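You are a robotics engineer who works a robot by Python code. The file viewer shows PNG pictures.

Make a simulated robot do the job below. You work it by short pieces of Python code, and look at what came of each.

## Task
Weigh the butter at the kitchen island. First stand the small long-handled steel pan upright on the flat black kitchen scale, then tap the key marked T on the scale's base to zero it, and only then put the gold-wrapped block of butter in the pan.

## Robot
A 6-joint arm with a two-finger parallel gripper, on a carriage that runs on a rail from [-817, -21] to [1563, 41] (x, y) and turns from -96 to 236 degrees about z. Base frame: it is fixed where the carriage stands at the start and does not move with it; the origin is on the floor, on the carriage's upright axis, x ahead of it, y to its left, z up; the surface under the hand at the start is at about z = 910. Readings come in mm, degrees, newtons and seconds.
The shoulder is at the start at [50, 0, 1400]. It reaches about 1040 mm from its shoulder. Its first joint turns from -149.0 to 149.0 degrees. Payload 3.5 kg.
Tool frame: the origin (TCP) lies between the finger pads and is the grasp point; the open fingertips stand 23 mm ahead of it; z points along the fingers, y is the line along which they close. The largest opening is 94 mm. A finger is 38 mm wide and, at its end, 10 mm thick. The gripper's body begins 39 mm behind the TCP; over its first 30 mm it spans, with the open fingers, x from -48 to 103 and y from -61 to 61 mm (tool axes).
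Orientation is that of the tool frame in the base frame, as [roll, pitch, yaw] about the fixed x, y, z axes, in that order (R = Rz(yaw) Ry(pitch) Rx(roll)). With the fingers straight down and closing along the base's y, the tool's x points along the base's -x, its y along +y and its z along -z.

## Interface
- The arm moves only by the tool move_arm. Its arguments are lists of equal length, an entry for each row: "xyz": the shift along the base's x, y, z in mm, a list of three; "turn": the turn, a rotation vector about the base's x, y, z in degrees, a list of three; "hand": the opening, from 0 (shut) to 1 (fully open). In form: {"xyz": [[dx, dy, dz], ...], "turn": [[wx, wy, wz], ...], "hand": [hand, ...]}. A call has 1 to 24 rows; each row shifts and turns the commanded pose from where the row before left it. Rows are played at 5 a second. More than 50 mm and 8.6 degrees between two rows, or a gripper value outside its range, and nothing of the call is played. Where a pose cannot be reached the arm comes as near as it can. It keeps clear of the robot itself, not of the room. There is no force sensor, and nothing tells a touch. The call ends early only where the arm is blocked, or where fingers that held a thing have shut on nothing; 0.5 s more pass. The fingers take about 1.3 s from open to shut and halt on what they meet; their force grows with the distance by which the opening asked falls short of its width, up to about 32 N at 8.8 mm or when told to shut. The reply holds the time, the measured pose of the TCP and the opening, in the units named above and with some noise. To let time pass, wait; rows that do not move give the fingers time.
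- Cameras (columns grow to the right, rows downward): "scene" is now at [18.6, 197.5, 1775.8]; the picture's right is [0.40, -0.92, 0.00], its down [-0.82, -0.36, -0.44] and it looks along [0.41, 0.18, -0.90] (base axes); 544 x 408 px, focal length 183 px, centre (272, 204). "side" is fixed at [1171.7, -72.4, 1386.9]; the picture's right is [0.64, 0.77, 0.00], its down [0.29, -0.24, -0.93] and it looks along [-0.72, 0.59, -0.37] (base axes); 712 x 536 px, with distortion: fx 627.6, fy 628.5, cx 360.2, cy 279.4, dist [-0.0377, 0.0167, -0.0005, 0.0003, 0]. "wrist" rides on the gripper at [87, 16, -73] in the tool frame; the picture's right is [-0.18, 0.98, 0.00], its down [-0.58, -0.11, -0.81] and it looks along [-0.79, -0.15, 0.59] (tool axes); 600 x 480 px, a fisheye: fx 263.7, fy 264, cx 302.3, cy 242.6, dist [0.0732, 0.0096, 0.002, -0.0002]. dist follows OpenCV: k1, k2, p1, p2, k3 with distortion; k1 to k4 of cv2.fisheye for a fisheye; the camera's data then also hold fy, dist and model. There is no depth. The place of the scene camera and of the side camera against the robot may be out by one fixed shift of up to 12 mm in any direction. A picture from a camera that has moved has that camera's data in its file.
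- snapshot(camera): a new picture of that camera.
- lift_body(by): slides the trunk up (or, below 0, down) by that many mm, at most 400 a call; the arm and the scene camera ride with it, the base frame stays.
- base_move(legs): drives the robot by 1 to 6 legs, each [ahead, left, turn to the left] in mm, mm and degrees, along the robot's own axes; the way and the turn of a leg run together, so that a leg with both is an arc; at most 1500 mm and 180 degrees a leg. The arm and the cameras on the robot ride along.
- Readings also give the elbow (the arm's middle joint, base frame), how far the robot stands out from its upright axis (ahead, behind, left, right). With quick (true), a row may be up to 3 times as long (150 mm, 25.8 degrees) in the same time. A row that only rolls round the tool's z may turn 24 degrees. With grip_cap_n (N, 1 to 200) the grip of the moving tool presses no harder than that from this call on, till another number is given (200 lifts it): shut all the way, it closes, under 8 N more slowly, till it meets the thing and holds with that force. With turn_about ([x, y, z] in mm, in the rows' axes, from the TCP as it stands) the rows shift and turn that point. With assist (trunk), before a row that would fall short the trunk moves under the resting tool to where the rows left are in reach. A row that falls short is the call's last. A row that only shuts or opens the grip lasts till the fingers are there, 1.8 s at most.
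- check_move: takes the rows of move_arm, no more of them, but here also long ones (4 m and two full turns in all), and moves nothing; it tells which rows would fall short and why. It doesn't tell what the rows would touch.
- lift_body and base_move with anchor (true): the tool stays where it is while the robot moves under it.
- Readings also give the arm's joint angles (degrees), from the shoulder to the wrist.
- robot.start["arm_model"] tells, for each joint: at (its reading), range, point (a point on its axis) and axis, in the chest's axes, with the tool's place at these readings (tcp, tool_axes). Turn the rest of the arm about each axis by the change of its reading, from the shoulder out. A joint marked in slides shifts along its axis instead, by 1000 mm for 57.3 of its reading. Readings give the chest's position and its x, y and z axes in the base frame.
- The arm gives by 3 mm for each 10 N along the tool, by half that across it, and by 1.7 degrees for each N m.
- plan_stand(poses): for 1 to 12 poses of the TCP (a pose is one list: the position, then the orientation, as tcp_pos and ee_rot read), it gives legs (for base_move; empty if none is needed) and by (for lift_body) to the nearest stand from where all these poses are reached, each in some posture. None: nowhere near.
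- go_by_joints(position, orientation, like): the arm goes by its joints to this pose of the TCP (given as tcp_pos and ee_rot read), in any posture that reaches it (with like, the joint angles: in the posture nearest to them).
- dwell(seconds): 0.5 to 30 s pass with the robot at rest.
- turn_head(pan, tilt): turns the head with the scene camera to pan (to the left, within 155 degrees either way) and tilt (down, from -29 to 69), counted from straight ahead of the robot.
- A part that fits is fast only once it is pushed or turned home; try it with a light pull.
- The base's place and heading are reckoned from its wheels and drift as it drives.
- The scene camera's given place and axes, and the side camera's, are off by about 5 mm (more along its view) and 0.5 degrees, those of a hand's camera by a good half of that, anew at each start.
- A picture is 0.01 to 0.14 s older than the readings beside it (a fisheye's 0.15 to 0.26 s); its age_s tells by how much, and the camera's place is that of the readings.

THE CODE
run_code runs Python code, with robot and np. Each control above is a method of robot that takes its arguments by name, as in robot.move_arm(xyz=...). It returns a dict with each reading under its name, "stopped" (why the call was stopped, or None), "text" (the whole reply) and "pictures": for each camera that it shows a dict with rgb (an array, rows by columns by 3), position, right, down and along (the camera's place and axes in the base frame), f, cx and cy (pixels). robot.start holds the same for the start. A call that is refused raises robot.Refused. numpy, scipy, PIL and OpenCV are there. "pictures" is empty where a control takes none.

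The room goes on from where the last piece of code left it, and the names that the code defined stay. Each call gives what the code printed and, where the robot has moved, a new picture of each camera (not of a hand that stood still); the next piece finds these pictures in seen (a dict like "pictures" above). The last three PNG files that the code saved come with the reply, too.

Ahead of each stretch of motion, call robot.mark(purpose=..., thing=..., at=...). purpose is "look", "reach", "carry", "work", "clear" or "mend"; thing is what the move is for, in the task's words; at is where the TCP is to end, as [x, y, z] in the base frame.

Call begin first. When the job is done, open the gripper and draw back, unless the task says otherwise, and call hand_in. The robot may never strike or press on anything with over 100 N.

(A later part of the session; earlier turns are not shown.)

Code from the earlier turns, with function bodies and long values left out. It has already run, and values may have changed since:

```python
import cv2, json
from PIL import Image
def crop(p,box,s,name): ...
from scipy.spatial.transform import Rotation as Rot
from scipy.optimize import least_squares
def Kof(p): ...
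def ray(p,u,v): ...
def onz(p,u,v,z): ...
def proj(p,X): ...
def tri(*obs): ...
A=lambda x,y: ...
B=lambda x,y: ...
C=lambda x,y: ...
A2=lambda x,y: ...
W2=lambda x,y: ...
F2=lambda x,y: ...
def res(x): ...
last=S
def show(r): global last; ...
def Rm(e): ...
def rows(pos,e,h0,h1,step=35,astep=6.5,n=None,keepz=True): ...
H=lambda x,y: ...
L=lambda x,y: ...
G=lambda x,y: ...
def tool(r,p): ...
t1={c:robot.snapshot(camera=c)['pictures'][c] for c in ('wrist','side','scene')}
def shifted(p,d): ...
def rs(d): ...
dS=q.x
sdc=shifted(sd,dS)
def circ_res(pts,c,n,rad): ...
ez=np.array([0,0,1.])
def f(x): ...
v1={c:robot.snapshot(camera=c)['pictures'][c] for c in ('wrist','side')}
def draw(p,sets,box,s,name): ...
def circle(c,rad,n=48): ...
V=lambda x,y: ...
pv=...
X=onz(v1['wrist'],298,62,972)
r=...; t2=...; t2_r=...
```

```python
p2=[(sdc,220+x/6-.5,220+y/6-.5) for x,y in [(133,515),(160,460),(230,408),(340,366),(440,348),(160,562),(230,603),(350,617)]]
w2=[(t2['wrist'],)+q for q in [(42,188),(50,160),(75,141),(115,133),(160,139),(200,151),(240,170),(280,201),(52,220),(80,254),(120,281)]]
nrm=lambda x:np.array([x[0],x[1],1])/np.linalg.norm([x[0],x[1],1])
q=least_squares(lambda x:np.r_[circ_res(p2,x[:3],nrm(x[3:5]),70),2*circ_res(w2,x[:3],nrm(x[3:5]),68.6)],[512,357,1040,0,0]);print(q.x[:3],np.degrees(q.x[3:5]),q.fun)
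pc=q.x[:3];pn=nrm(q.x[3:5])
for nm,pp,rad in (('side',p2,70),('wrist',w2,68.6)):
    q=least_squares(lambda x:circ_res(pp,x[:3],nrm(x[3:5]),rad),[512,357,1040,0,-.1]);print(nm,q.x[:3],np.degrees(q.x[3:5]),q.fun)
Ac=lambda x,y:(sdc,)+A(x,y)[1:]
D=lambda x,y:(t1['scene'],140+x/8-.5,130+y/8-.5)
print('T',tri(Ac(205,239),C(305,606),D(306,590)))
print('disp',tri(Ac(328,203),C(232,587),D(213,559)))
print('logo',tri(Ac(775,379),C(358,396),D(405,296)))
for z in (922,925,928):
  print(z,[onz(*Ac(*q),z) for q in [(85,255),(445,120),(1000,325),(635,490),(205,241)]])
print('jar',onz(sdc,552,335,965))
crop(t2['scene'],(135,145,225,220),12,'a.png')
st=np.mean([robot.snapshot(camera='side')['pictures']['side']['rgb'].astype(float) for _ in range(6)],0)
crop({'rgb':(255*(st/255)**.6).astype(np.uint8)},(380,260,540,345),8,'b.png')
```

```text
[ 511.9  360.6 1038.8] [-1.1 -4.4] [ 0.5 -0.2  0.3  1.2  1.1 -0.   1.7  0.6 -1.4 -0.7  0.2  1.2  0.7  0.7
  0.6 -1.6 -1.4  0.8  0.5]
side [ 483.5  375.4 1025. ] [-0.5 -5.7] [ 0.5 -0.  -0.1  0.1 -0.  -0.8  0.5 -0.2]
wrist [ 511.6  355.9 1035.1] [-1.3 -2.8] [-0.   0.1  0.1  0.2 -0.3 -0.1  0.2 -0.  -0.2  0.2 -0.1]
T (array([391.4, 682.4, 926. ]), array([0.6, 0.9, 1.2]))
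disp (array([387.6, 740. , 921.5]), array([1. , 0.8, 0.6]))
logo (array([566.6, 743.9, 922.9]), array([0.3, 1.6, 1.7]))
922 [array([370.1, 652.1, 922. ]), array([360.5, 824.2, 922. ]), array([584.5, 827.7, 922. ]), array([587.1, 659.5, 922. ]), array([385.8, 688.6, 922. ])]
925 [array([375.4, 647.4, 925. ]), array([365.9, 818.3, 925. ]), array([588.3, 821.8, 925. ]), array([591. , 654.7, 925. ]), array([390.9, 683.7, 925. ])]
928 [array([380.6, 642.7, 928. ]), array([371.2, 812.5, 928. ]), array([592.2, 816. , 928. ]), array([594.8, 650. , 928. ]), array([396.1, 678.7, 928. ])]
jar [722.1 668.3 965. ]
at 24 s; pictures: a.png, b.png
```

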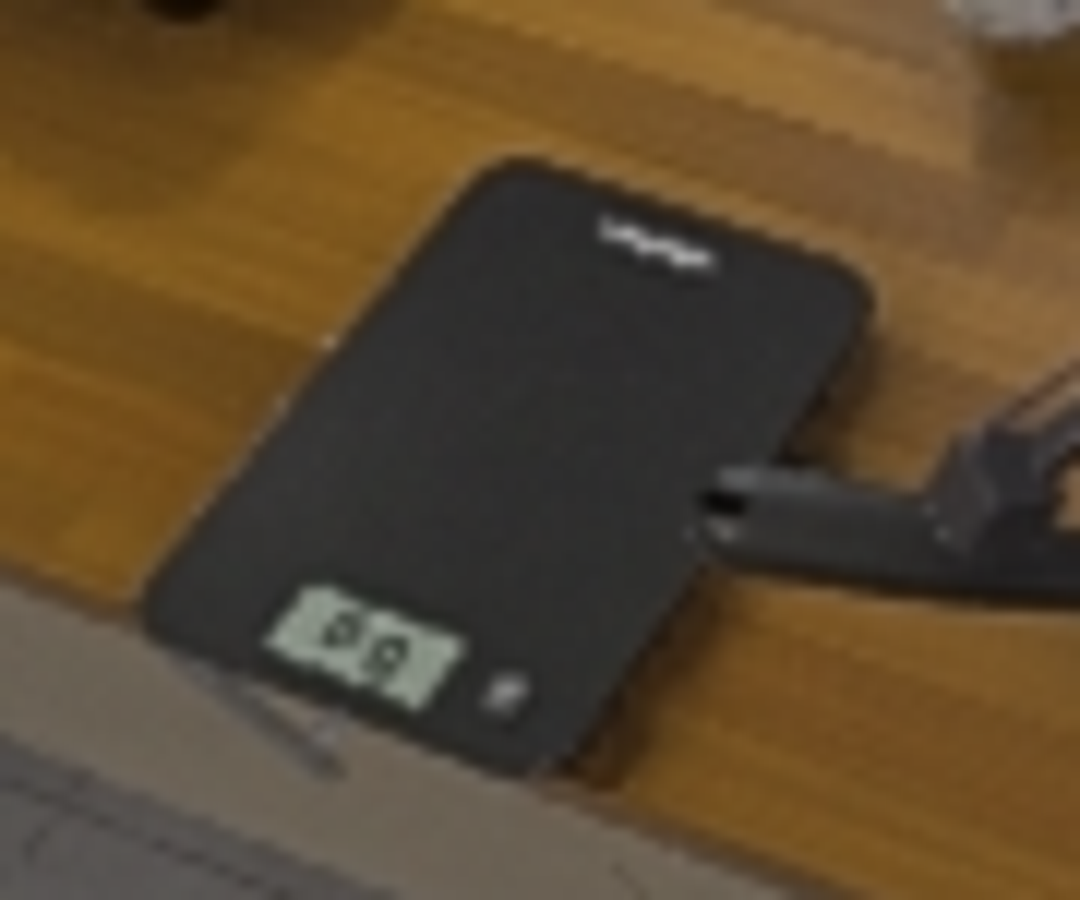

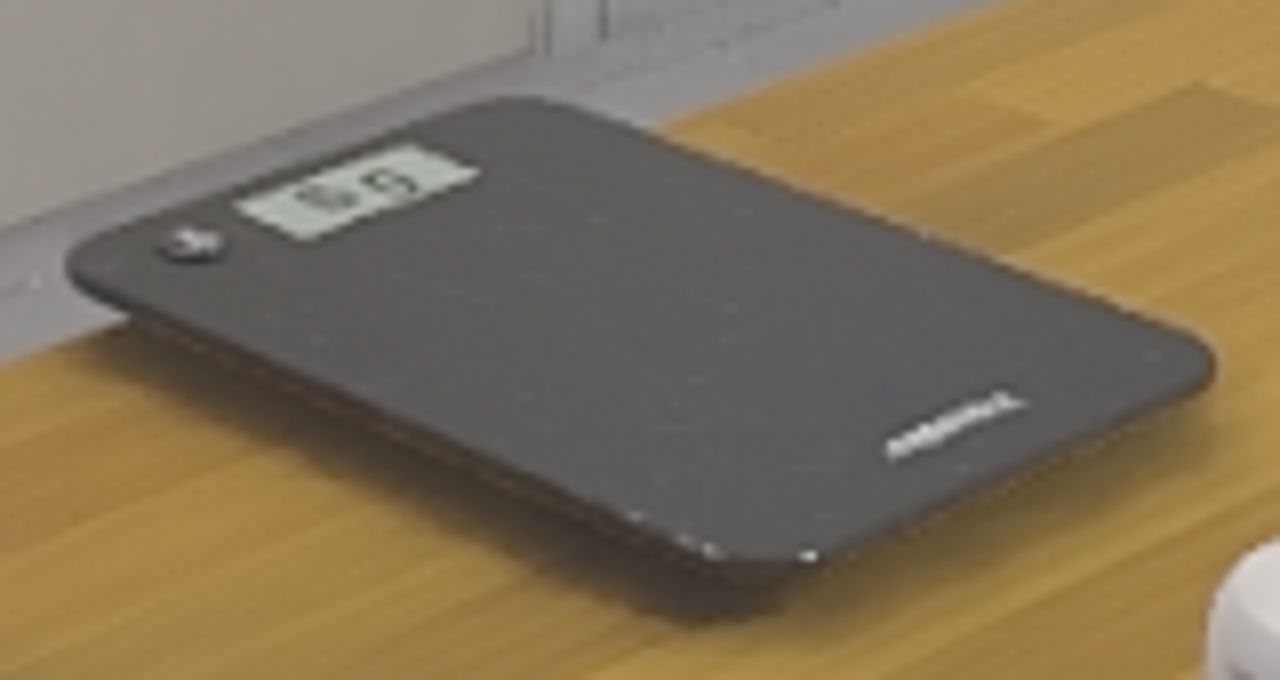

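```python
def wrist_c(r): return tool(r,(0,0,-172))
def wrows(Wxy,Rn,h0,h1,step=35,astep=6.5,n=None):
    W=wrist_c(last); d=np.r_[np.array(Wxy[:2])-W[:2],0]
    w=(Rn*Rm(last['ee_rot']).inv()).as_rotvec(degrees=True)
    if n is None: n=int(max(2,np.ceil(1.34*max(np.linalg.norm(d)/step,np.linalg.norm(w)/astep))))
    t=(np.arange(n)+.5)/n; s=np.minimum(1,np.minimum(t,1-t)/.25); s/=s.sum()
    return dict(xyz=[(d*k).tolist() for k in s],turn=[(w*k).tolist() for k in s],hand=[float(np.clip(h0+(h1-h0)*c,0,1)) for c in np.cumsum(s)],turn_about=(W-np.array(last['tcp_pos'])).tolist())
pn=nrm(np.radians([-1.2,-4.6]))
a=np.cross(pn,ez); Rc=Rot.from_rotvec(a/np.linalg.norm(a)*np.arcsin(np.linalg.norm(a)))
W=wrist_c(last); Wn=np.array([500,741,0])-Rc.apply(pc-W); print(Wn,np.linalg.norm(Wn[:2]-[269,6]))
R_=wrows(Wn,Rc*Rm(last['ee_rot']),0,0)
ck=robot.check_move(**R_)['text'];print(ck,len(R_['hand']))
if ck.startswith('every row'):
    r=show(robot.move_arm(**R_))
    t3={c:robot.snapshot(camera=c)['pictures'][c] for c in ('wrist','side','scene')}; t3_r=r
    crop(t3['side'],(380,200,560,345),6,'a.png')
    crop(t3['wrist'],(0,0,600,320),2,'b.png')
```

```text
[523.9 811.  155.1] 844.3861702979021
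every row is in reach 16
{'stopped': None, 'time_s': 28.1, 'tcp_pos': [520.8, 797.1, 1028.7], 'ee_rot': [-175.3, 0.6, 159.8], 'gripper_width': 9.6, 'joint angles': [-72.4, 0.0, 12.4, 13.1, -0.4, -94.7, 92.6], 'chest position': [219.2, 6.6, 1200.5], 'robot x, y, heading': [218.6, 7.4, 0.1]}
at 28 s; pictures: scene, wrist, side, a.png, b.png
```

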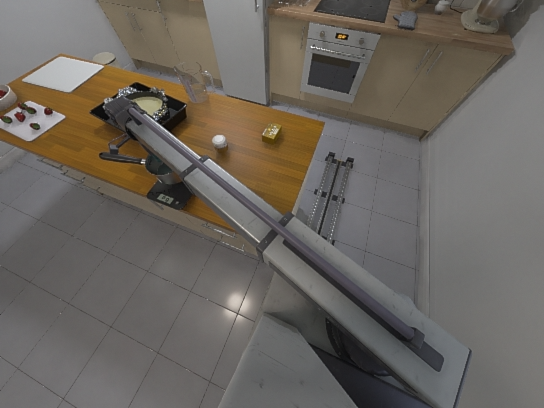

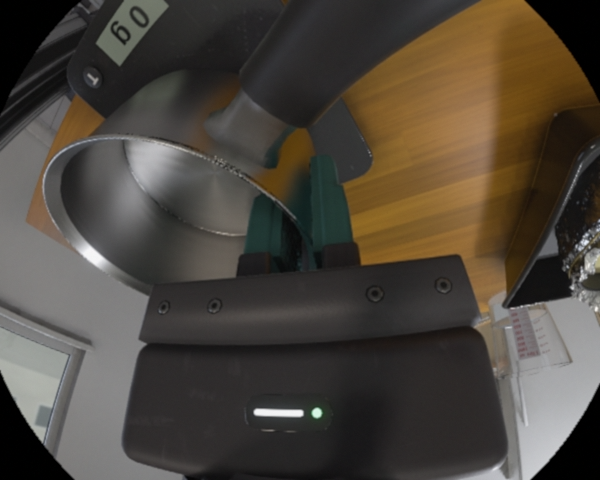

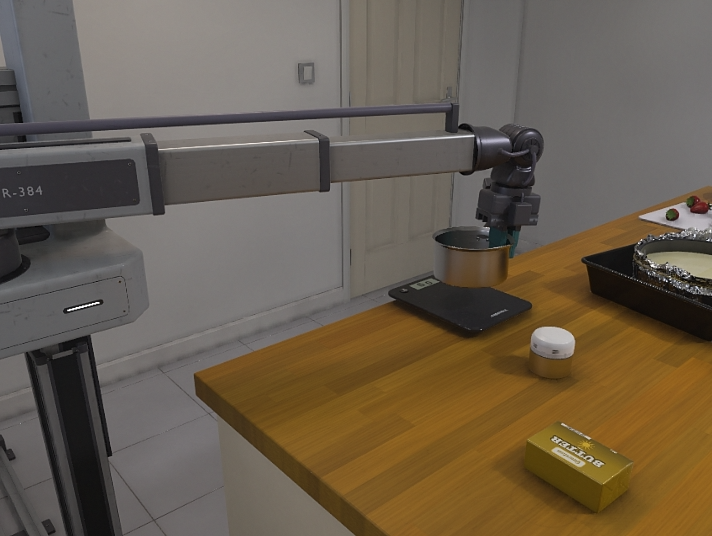

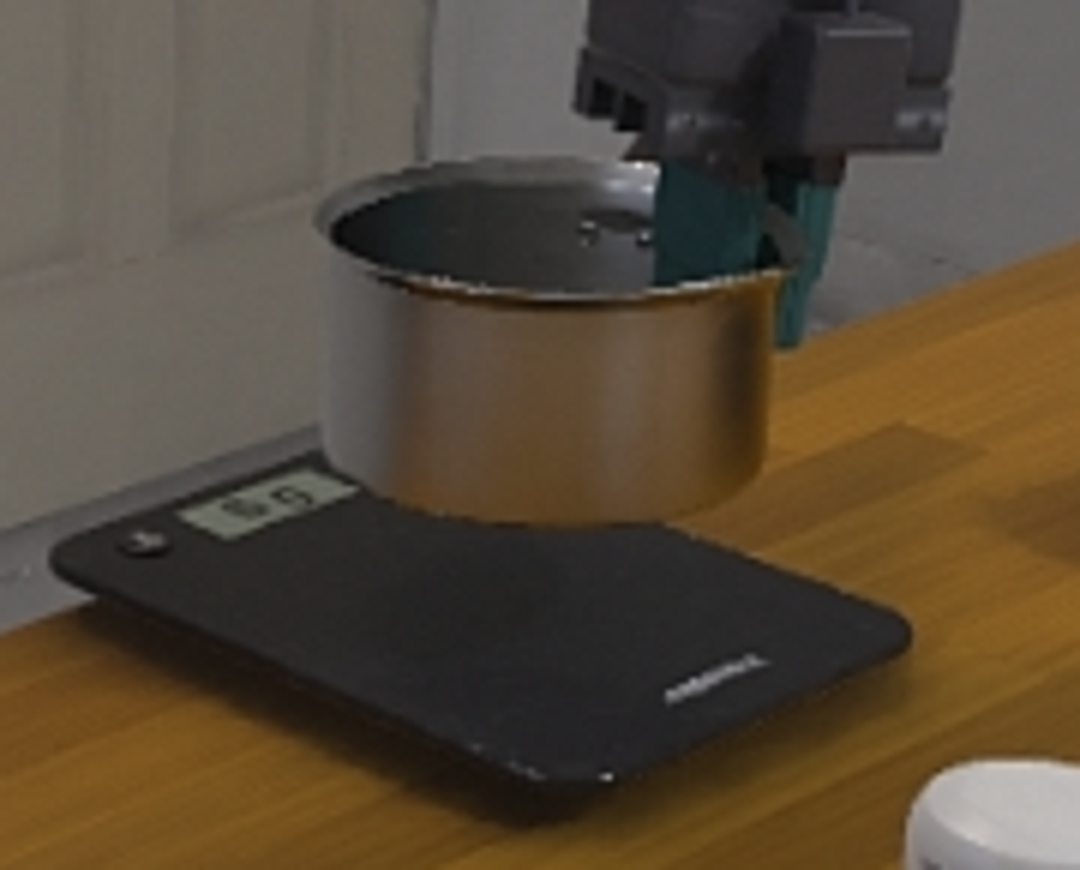

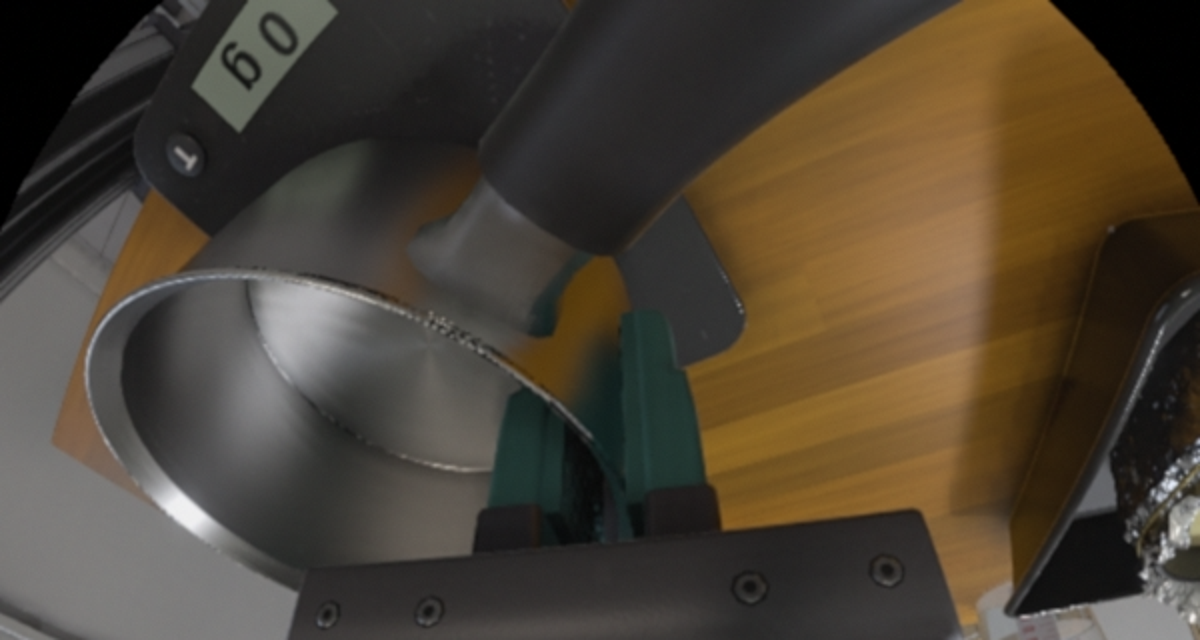

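```python
E=lambda x,y:(t3['wrist'],x/2-.5,y/2-.5)
Sx=lambda x,y:(sdc,380+x/8-.5,260+y/8-.5)
D2=lambda x,y:(t2['scene'],135+x/12-.5,145+y/12-.5)
print('T',tri(E(184,156),Sx(194,241)),tri(E(184,156),D2(506,692)))
print('d1',tri(E(192,86),Sx(230,207)),tri(E(192,86),D2(418,713)))
print('d2',tri(E(239,133),Sx(300,241)),tri(E(239,133),D2(470,638)))
print('d3',tri(E(337,12),Sx(483,173)),tri(E(337,12),D2(312,584)))
p3=[(sdc,380+x/6-.5,200+y/6-.5) for x,y in [(311,222),(335,190),(420,163),(520,155),(620,163),(345,262),(430,293),(500,304)]]
for z in (1040,1043,1046):
    q=least_squares(lambda x:circ_res(p3,np.array([x[0],x[1],z]),ez,x[2]),[500,741,68]);print(z,q.x,q.fun)
pcT=Rm(t2_r['ee_rot']).inv().apply(pc-t2_r['tcp_pos']); print(tool(t3_r,pcT))
c=tool(t3_r,pcT)
draw(shifted(t3['side'],dS),[(circle(c,69),(255,0,0)),(circle(c-[0,0,70],58),(0,255,0)),([tool(t3_r,(-19,y,23)) for y in (5,15)],(255,255,0))],(380,200,560,345),6,'a.png')
draw(sdc,[(circle([511.5,354.5,980],69),(255,0,0)),(circle([511.5,354.5,910],58),(0,255,0))],(220,250,400,420),6,'b.png')
```

```text
T (array([398.4, 677.1, 929. ]), array([0.4, 0.4])) (array([394.1, 679. , 929. ]), array([4.9, 4.9]))
d1 (array([385.3, 701.6, 926.6]), array([0.9, 0.9])) (array([378.9, 702.9, 924.8]), array([6.9, 6.9]))
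d2 (array([409.3, 701.3, 925.8]), array([0.8, 0.8])) (array([406.1, 704.2, 926.9]), array([4.3, 4.3]))
d3 (array([408.3, 763. , 927.1]), array([0.2, 0.2])) (array([403. , 764.9, 927.3]), array([5.8, 5.8]))
1040 [494.2 747.5  72.1] [-0.3 -0.6  0.   1.1 -0.7  0.3  0.7 -0.5]
1043 [500.2 740.4  71.4] [-0.3 -0.6  0.   1.1 -0.7  0.3  0.7 -0.5]
1046 [506.2 733.2  70.8] [-0.3 -0.6  0.   1.1 -0.7  0.3  0.7 -0.5]
[ 499.7  740.9 1045.1]
at 28 s; pictures: a.png, b.png
```

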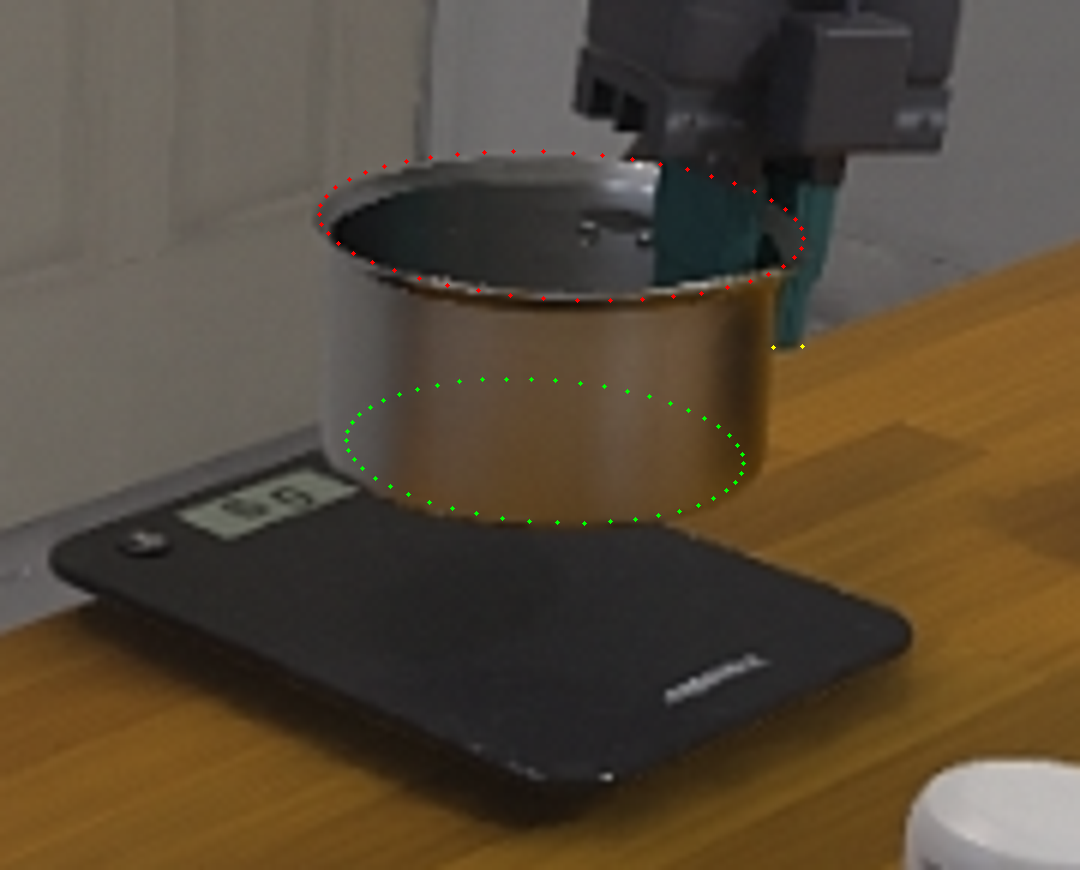

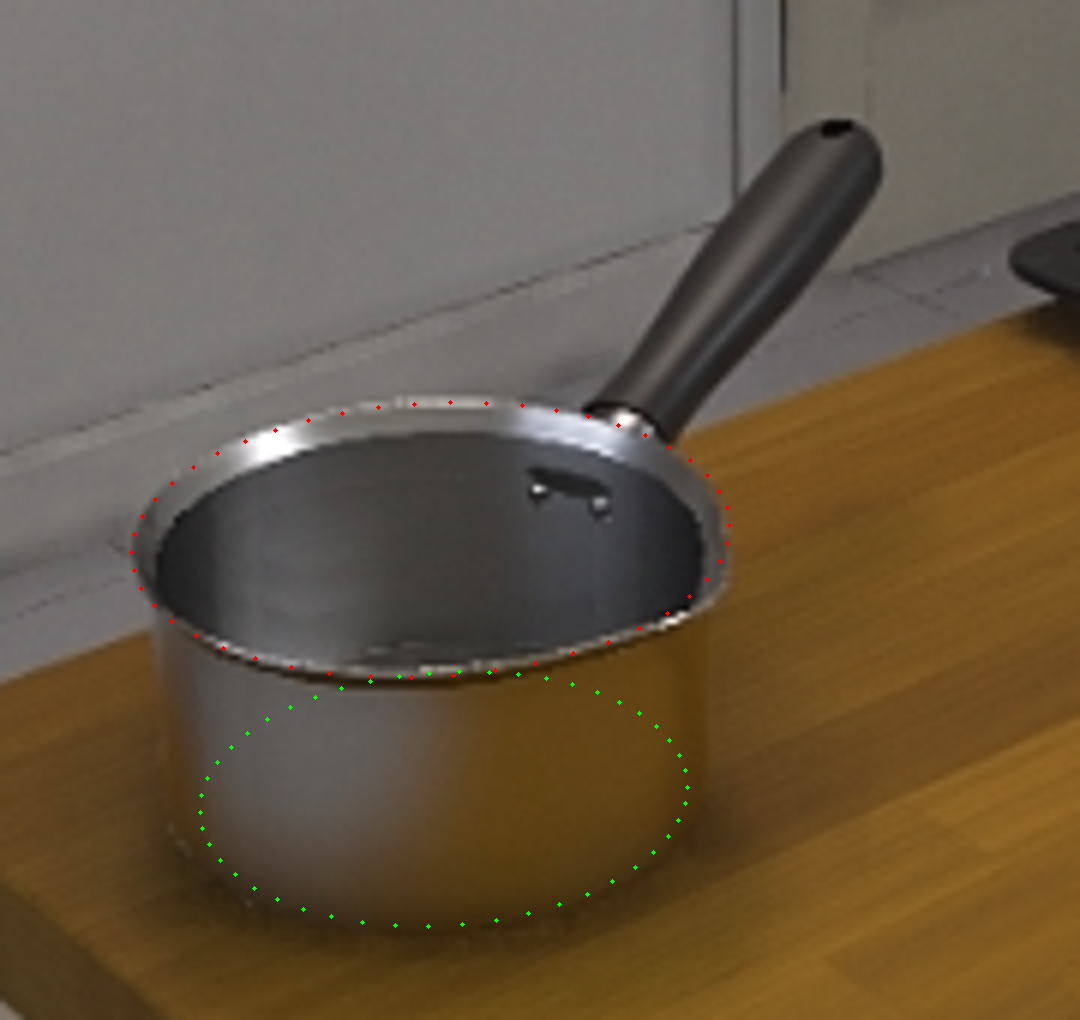

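```python
robot.mark(purpose='carry',thing='small long-handled steel pan',at=[521,797,980])
r=show(robot.lift_body(by=-48))
t4={c:robot.snapshot(camera=c)['pictures'][c] for c in ('wrist','side','scene')}; t4_r=r
crop(t4['side'],(380,200,560,345),6,'a.png')
```

```text
{'stopped': None, 'time_s': 29.3, 'tcp_pos': [521.2, 797.3, 980.3], 'ee_rot': [-174.9, 0.4, 159.8], 'gripper_width': 9.6, 'joint angles': [-72.3, 0.0, 12.4, 13.2, -0.1, -95.1, 92.5], 'chest position': [219.4, 5.7, 1150.4], 'robot x, y, heading': [218.6, 7.4, 0.1]}
at 29 s; pictures: scene, wrist, side, a.png
```

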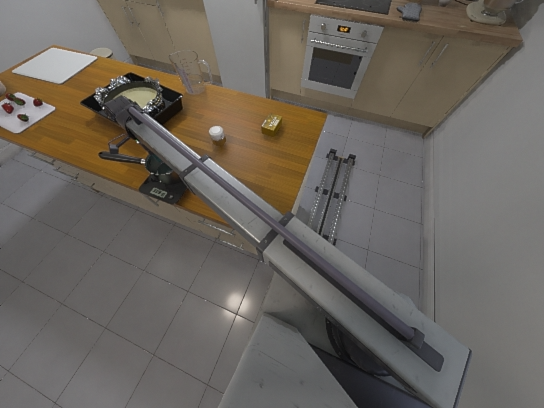

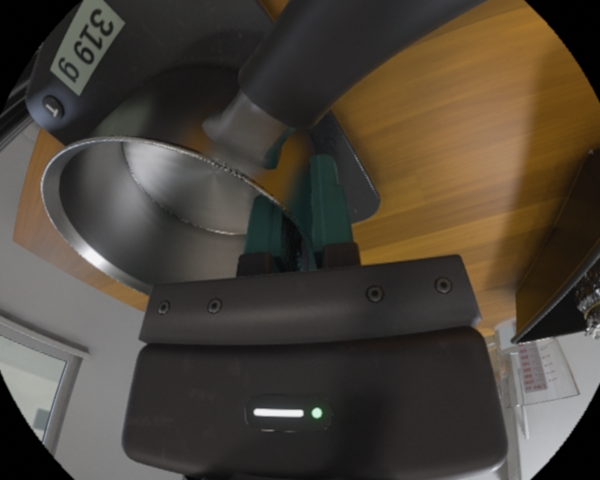

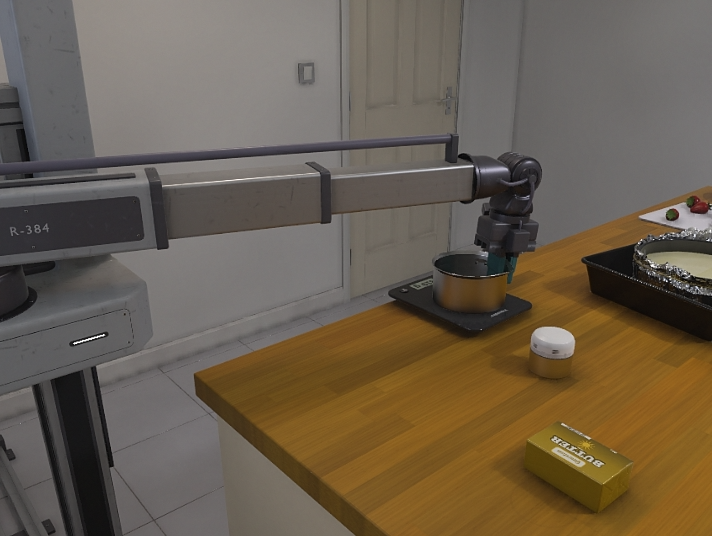

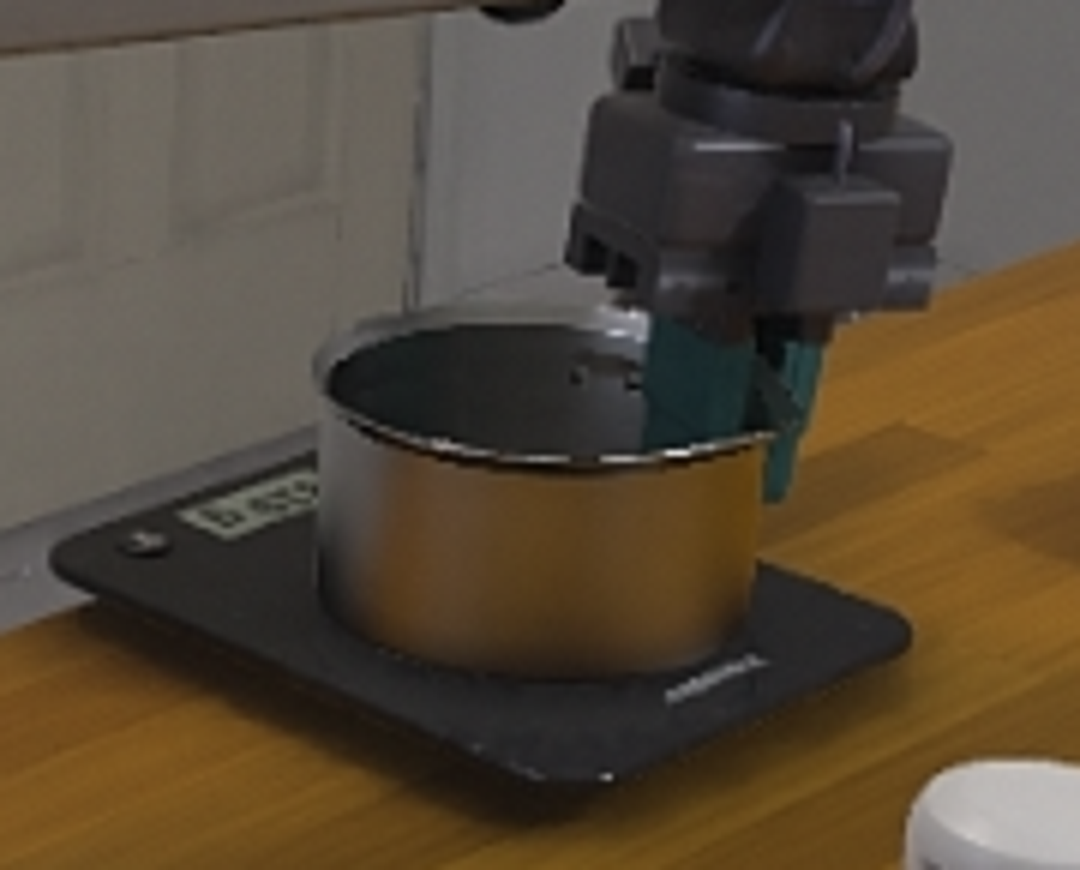

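```python
robot.mark(purpose='clear',thing='small long-handled steel pan',at=[521,797,1045])
r=show(robot.move_arm(xyz=[[0,0,0]],turn=[[0,0,0]],hand=[.36]))
r=show(robot.lift_body(by=65))
t5={c:robot.snapshot(camera=c)['pictures'][c] for c in ('wrist','side','scene')}; t5_r=r
crop(t5['side'],(380,200,560,345),6,'a.png')
crop(t5['wrist'],(0,0,400,300),3,'b.png')
```

```text
{'stopped': None, 'time_s': 30.0, 'tcp_pos': [520.3, 796.2, 979.1], 'ee_rot': [-175.2, 0.8, 159.8], 'gripper_width': 33.6, 'joint angles': [-72.5, 0.0, 12.4, 13.1, -0.4, -94.8, 92.7], 'chest position': [218.1, 5.1, 1151.7], 'robot x, y, heading': [218.6, 7.4, 0.1]}
{'stopped': None, 'time_s': 31.1, 'tcp_pos': [520.0, 797.2, 1044.8], 'ee_rot': [-175.3, 0.8, 159.8], 'gripper_width': 33.6, 'joint angles': [-72.4, 0.0, 12.4, 13.1, -0.5, -94.8, 92.6], 'chest position': [219.2, 5.2, 1217.2], 'robot x, y, heading': [218.6, 7.4, 0.1]}
at 31 s; pictures: scene, wrist, side, a.png, b.png
```

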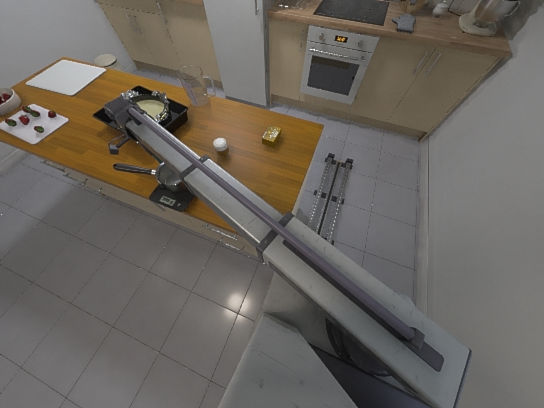

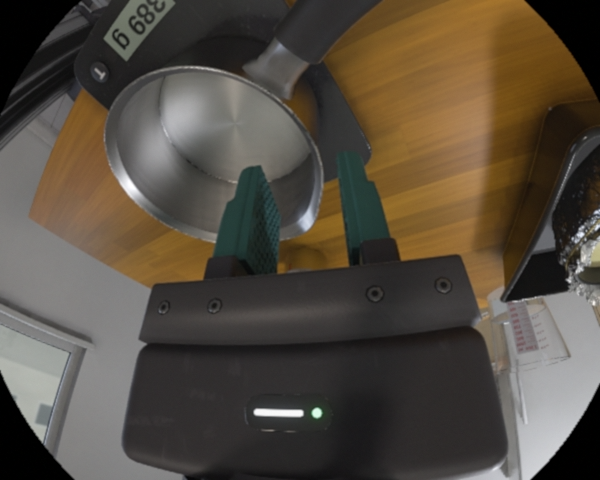

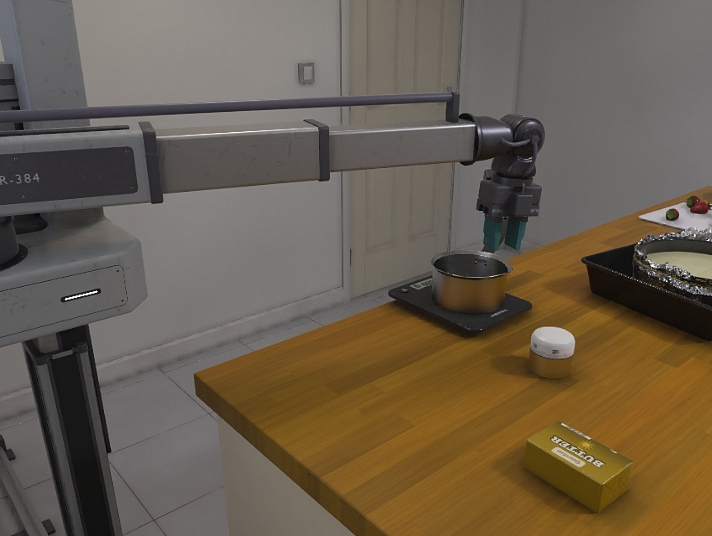

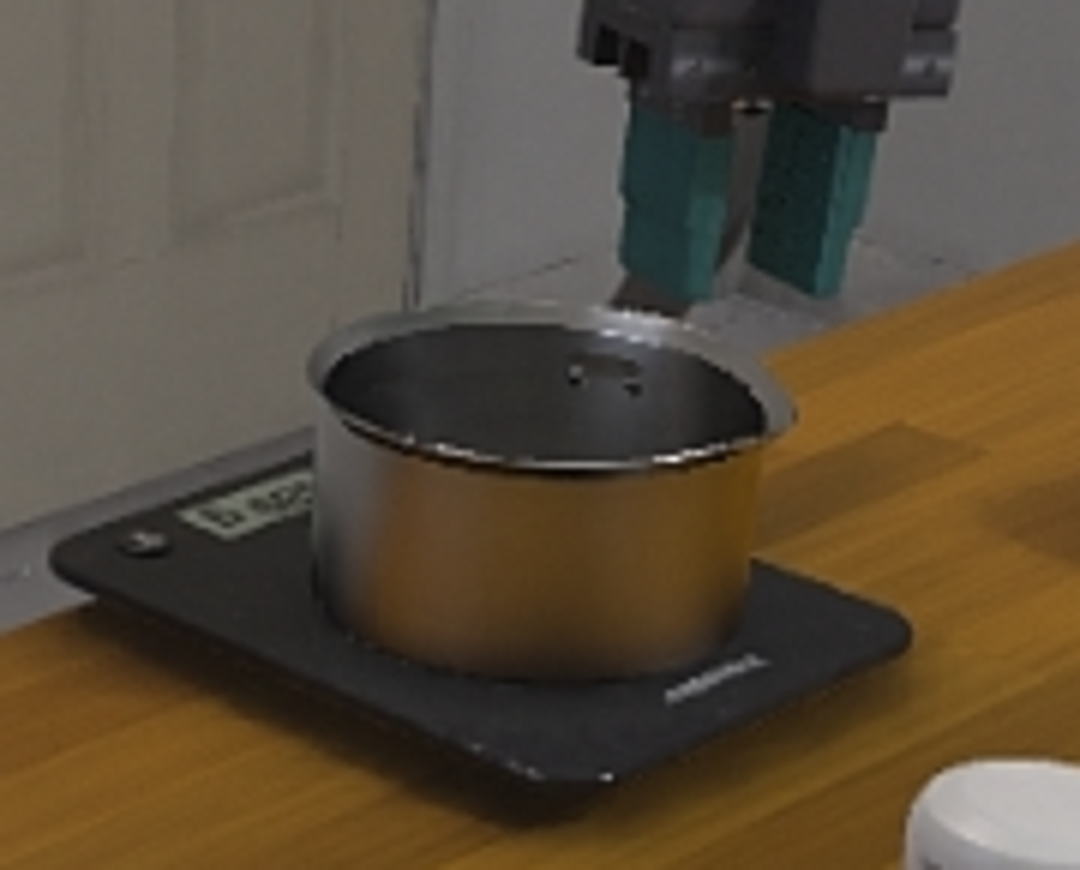

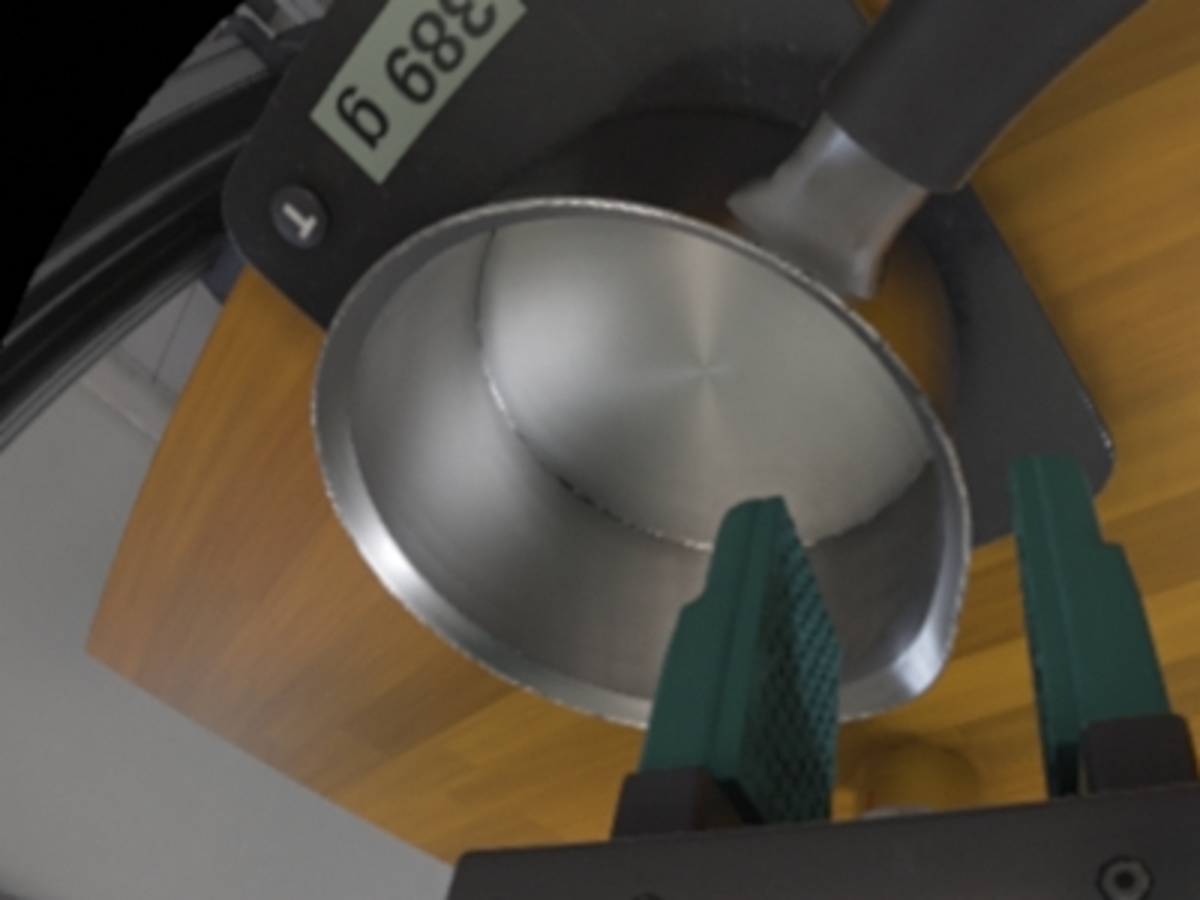

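```python
K5=lambda x,y:(t5['wrist'],x/3-.5,y/3-.5)
print(tri(K5(298,217),Sx(194,241)))
p5=[K5(*q) for q in [(311,420),(335,315),(420,230),(560,197),(700,222),(830,292),(925,395),(970,510),(345,535),(450,645),(560,705),(630,726)]]
s5=[(sdc,380+x/6-.5,200+y/6-.5) for x,y in [(305,370),(330,333),(420,305),(520,298),(620,308),(720,340),(340,415),(430,460),(500,473)]]
q=least_squares(lambda x:np.r_[circ_res(p5,x[:3],ez,x[3]),.5*circ_res(s5,x[:3],ez,x[3]+2)],[500,741,996,68]);print(q.x,q.fun); panC=q.x[:3]
key=np.array([398,677.3,929.])
def lean(yaw,t): return Rot.from_euler('z',yaw,degrees=True)*Rot.from_euler('y',t,degrees=True)*Rot.from_euler('x',180,degrees=True)
Rk=lean(211,25); print(Rk.as_matrix()*100)
Wk=key-Rk.apply([18.5,0,195]); print(Wk)
R_=wrows(Wk,Rk,.36,0)
ck=robot.check_move(**R_)['text'];print(ck,len(R_['hand']))
if ck.startswith('every row') and Rk.apply([1,0,0])[2]<0:
    robot.mark(purpose='reach',thing='key marked T',at=(key-Rk.apply([18.5,0,23])).tolist())
    r=show(robot.move_arm(**R_)); print(tool(r,(18.5,0,23)))
    t6={c:robot.snapshot(camera=c)['pictures'][c] for c in ('wrist','side','scene')}; t6_r=r
    crop(t6['side'],(340,180,520,325),6,'a.png')
    draw(t6['wrist'],[([key],(255,0,0)),([tool(r,(19,0,23))],(0,255,0))],(200,0,400,200),5,'b.png')
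```

```text
(array([399.7, 674. , 931.5]), array([1.4, 1.4]))
[503.5 733.9 998.4  72.3] [ 0.7  0.3  0.5  0.4  0.2  0.3  0.2  0.4  1.7  0.5  0.2  0.  -2.7 -1.6
 -0.8  0.1 -0.4 -2.4 -3.3 -0.1  0.4]
[[-77.7 -51.5  36.2]
 [-46.7  85.7  21.8]
 [-42.3   0.  -90.6]]
[ 341.7  643.5 1113.5]
every row is in reach 12
{'stopped': None, 'time_s': 34.1, 'tcp_pos': [404.3, 680.7, 1058.2], 'ee_rot': [-179.9, 24.8, -148.9], 'gripper_width': 0.0, 'joint angles': [-83.4, 0.0, 6.6, 7.3, -20.1, -75.2, 55.1], 'chest position': [218.5, 4.4, 1216.0], 'robot x, y, heading': [218.6, 7.4, 0.1]}
[ 398.2  677.  1029.6]
at 34 s; pictures: scene, wrist, side, a.png, b.png
```

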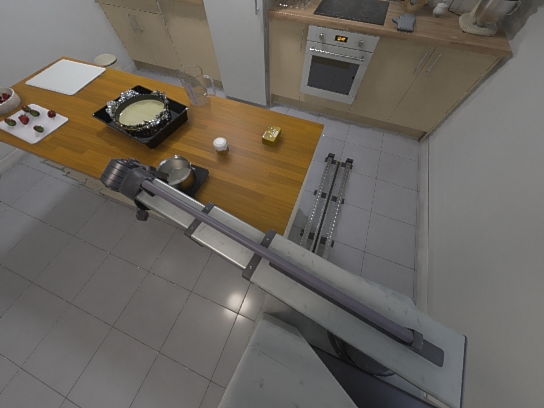

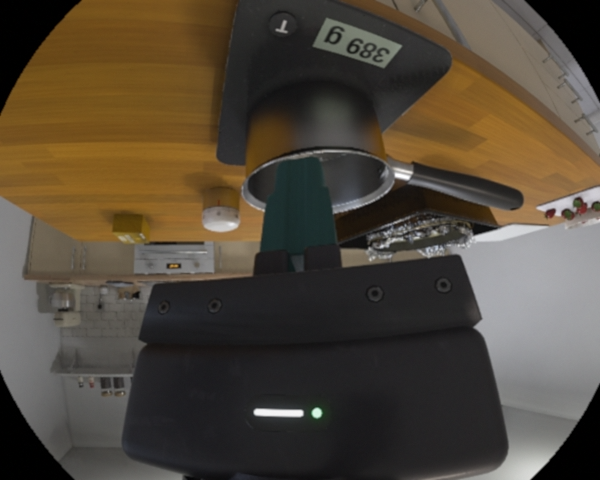

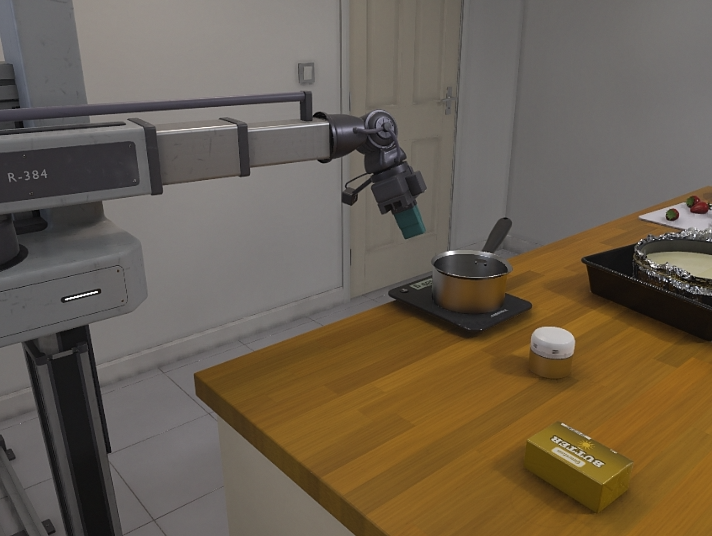

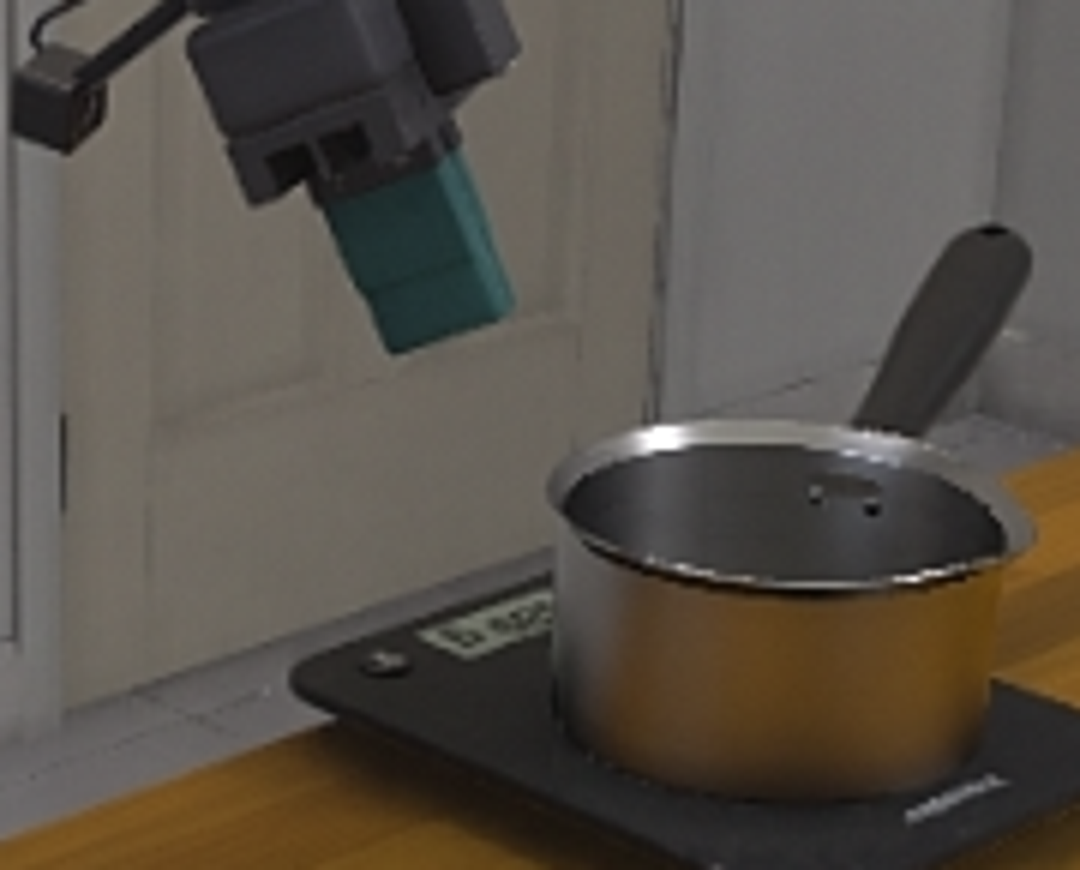

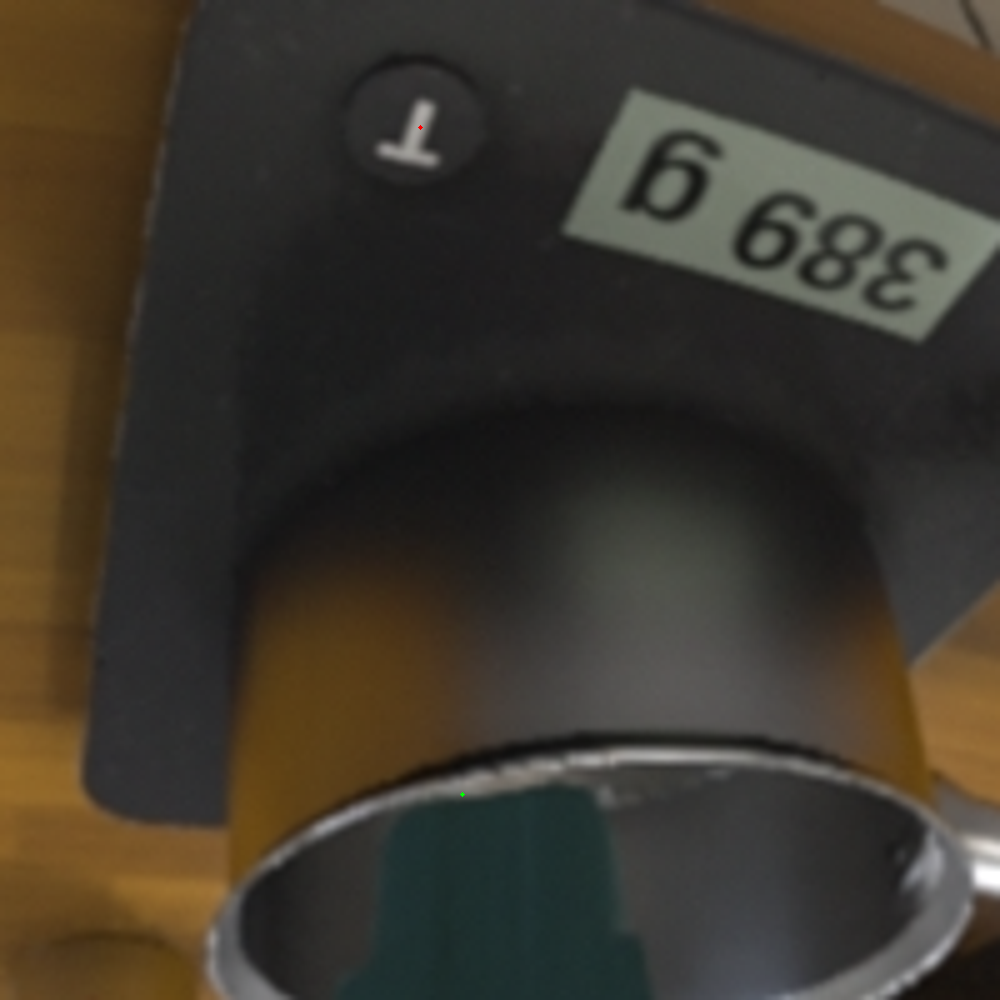

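```python
r=show(robot.lift_body(by=-87)); print(tool(r,(18.5,0,23)))
t7={c:robot.snapshot(camera=c)['pictures'][c] for c in ('wrist','side','scene')}; t7_r=r
crop(t7['side'],(370,220,470,320),10,'a.png')
draw(t7['wrist'],[([key],(255,0,0)),([tool(r,(19,0,23))],(0,255,0))],(220,60,420,260),5,'b.png')
```

```text
{'stopped': None, 'time_s': 35.6, 'tcp_pos': [404.7, 682.2, 973.4], 'ee_rot': [180.0, 24.7, -149.1], 'gripper_width': 0.0, 'joint angles': [-83.4, 0.0, 6.6, 7.3, -20.1, -75.2, 55.1], 'chest position': [219.2, 5.9, 1127.5], 'robot x, y, heading': [218.6, 7.4, 0.1]}
[398.5 678.5 944.8]
at 36 s; pictures: scene, wrist, side, a.png, b.png
```

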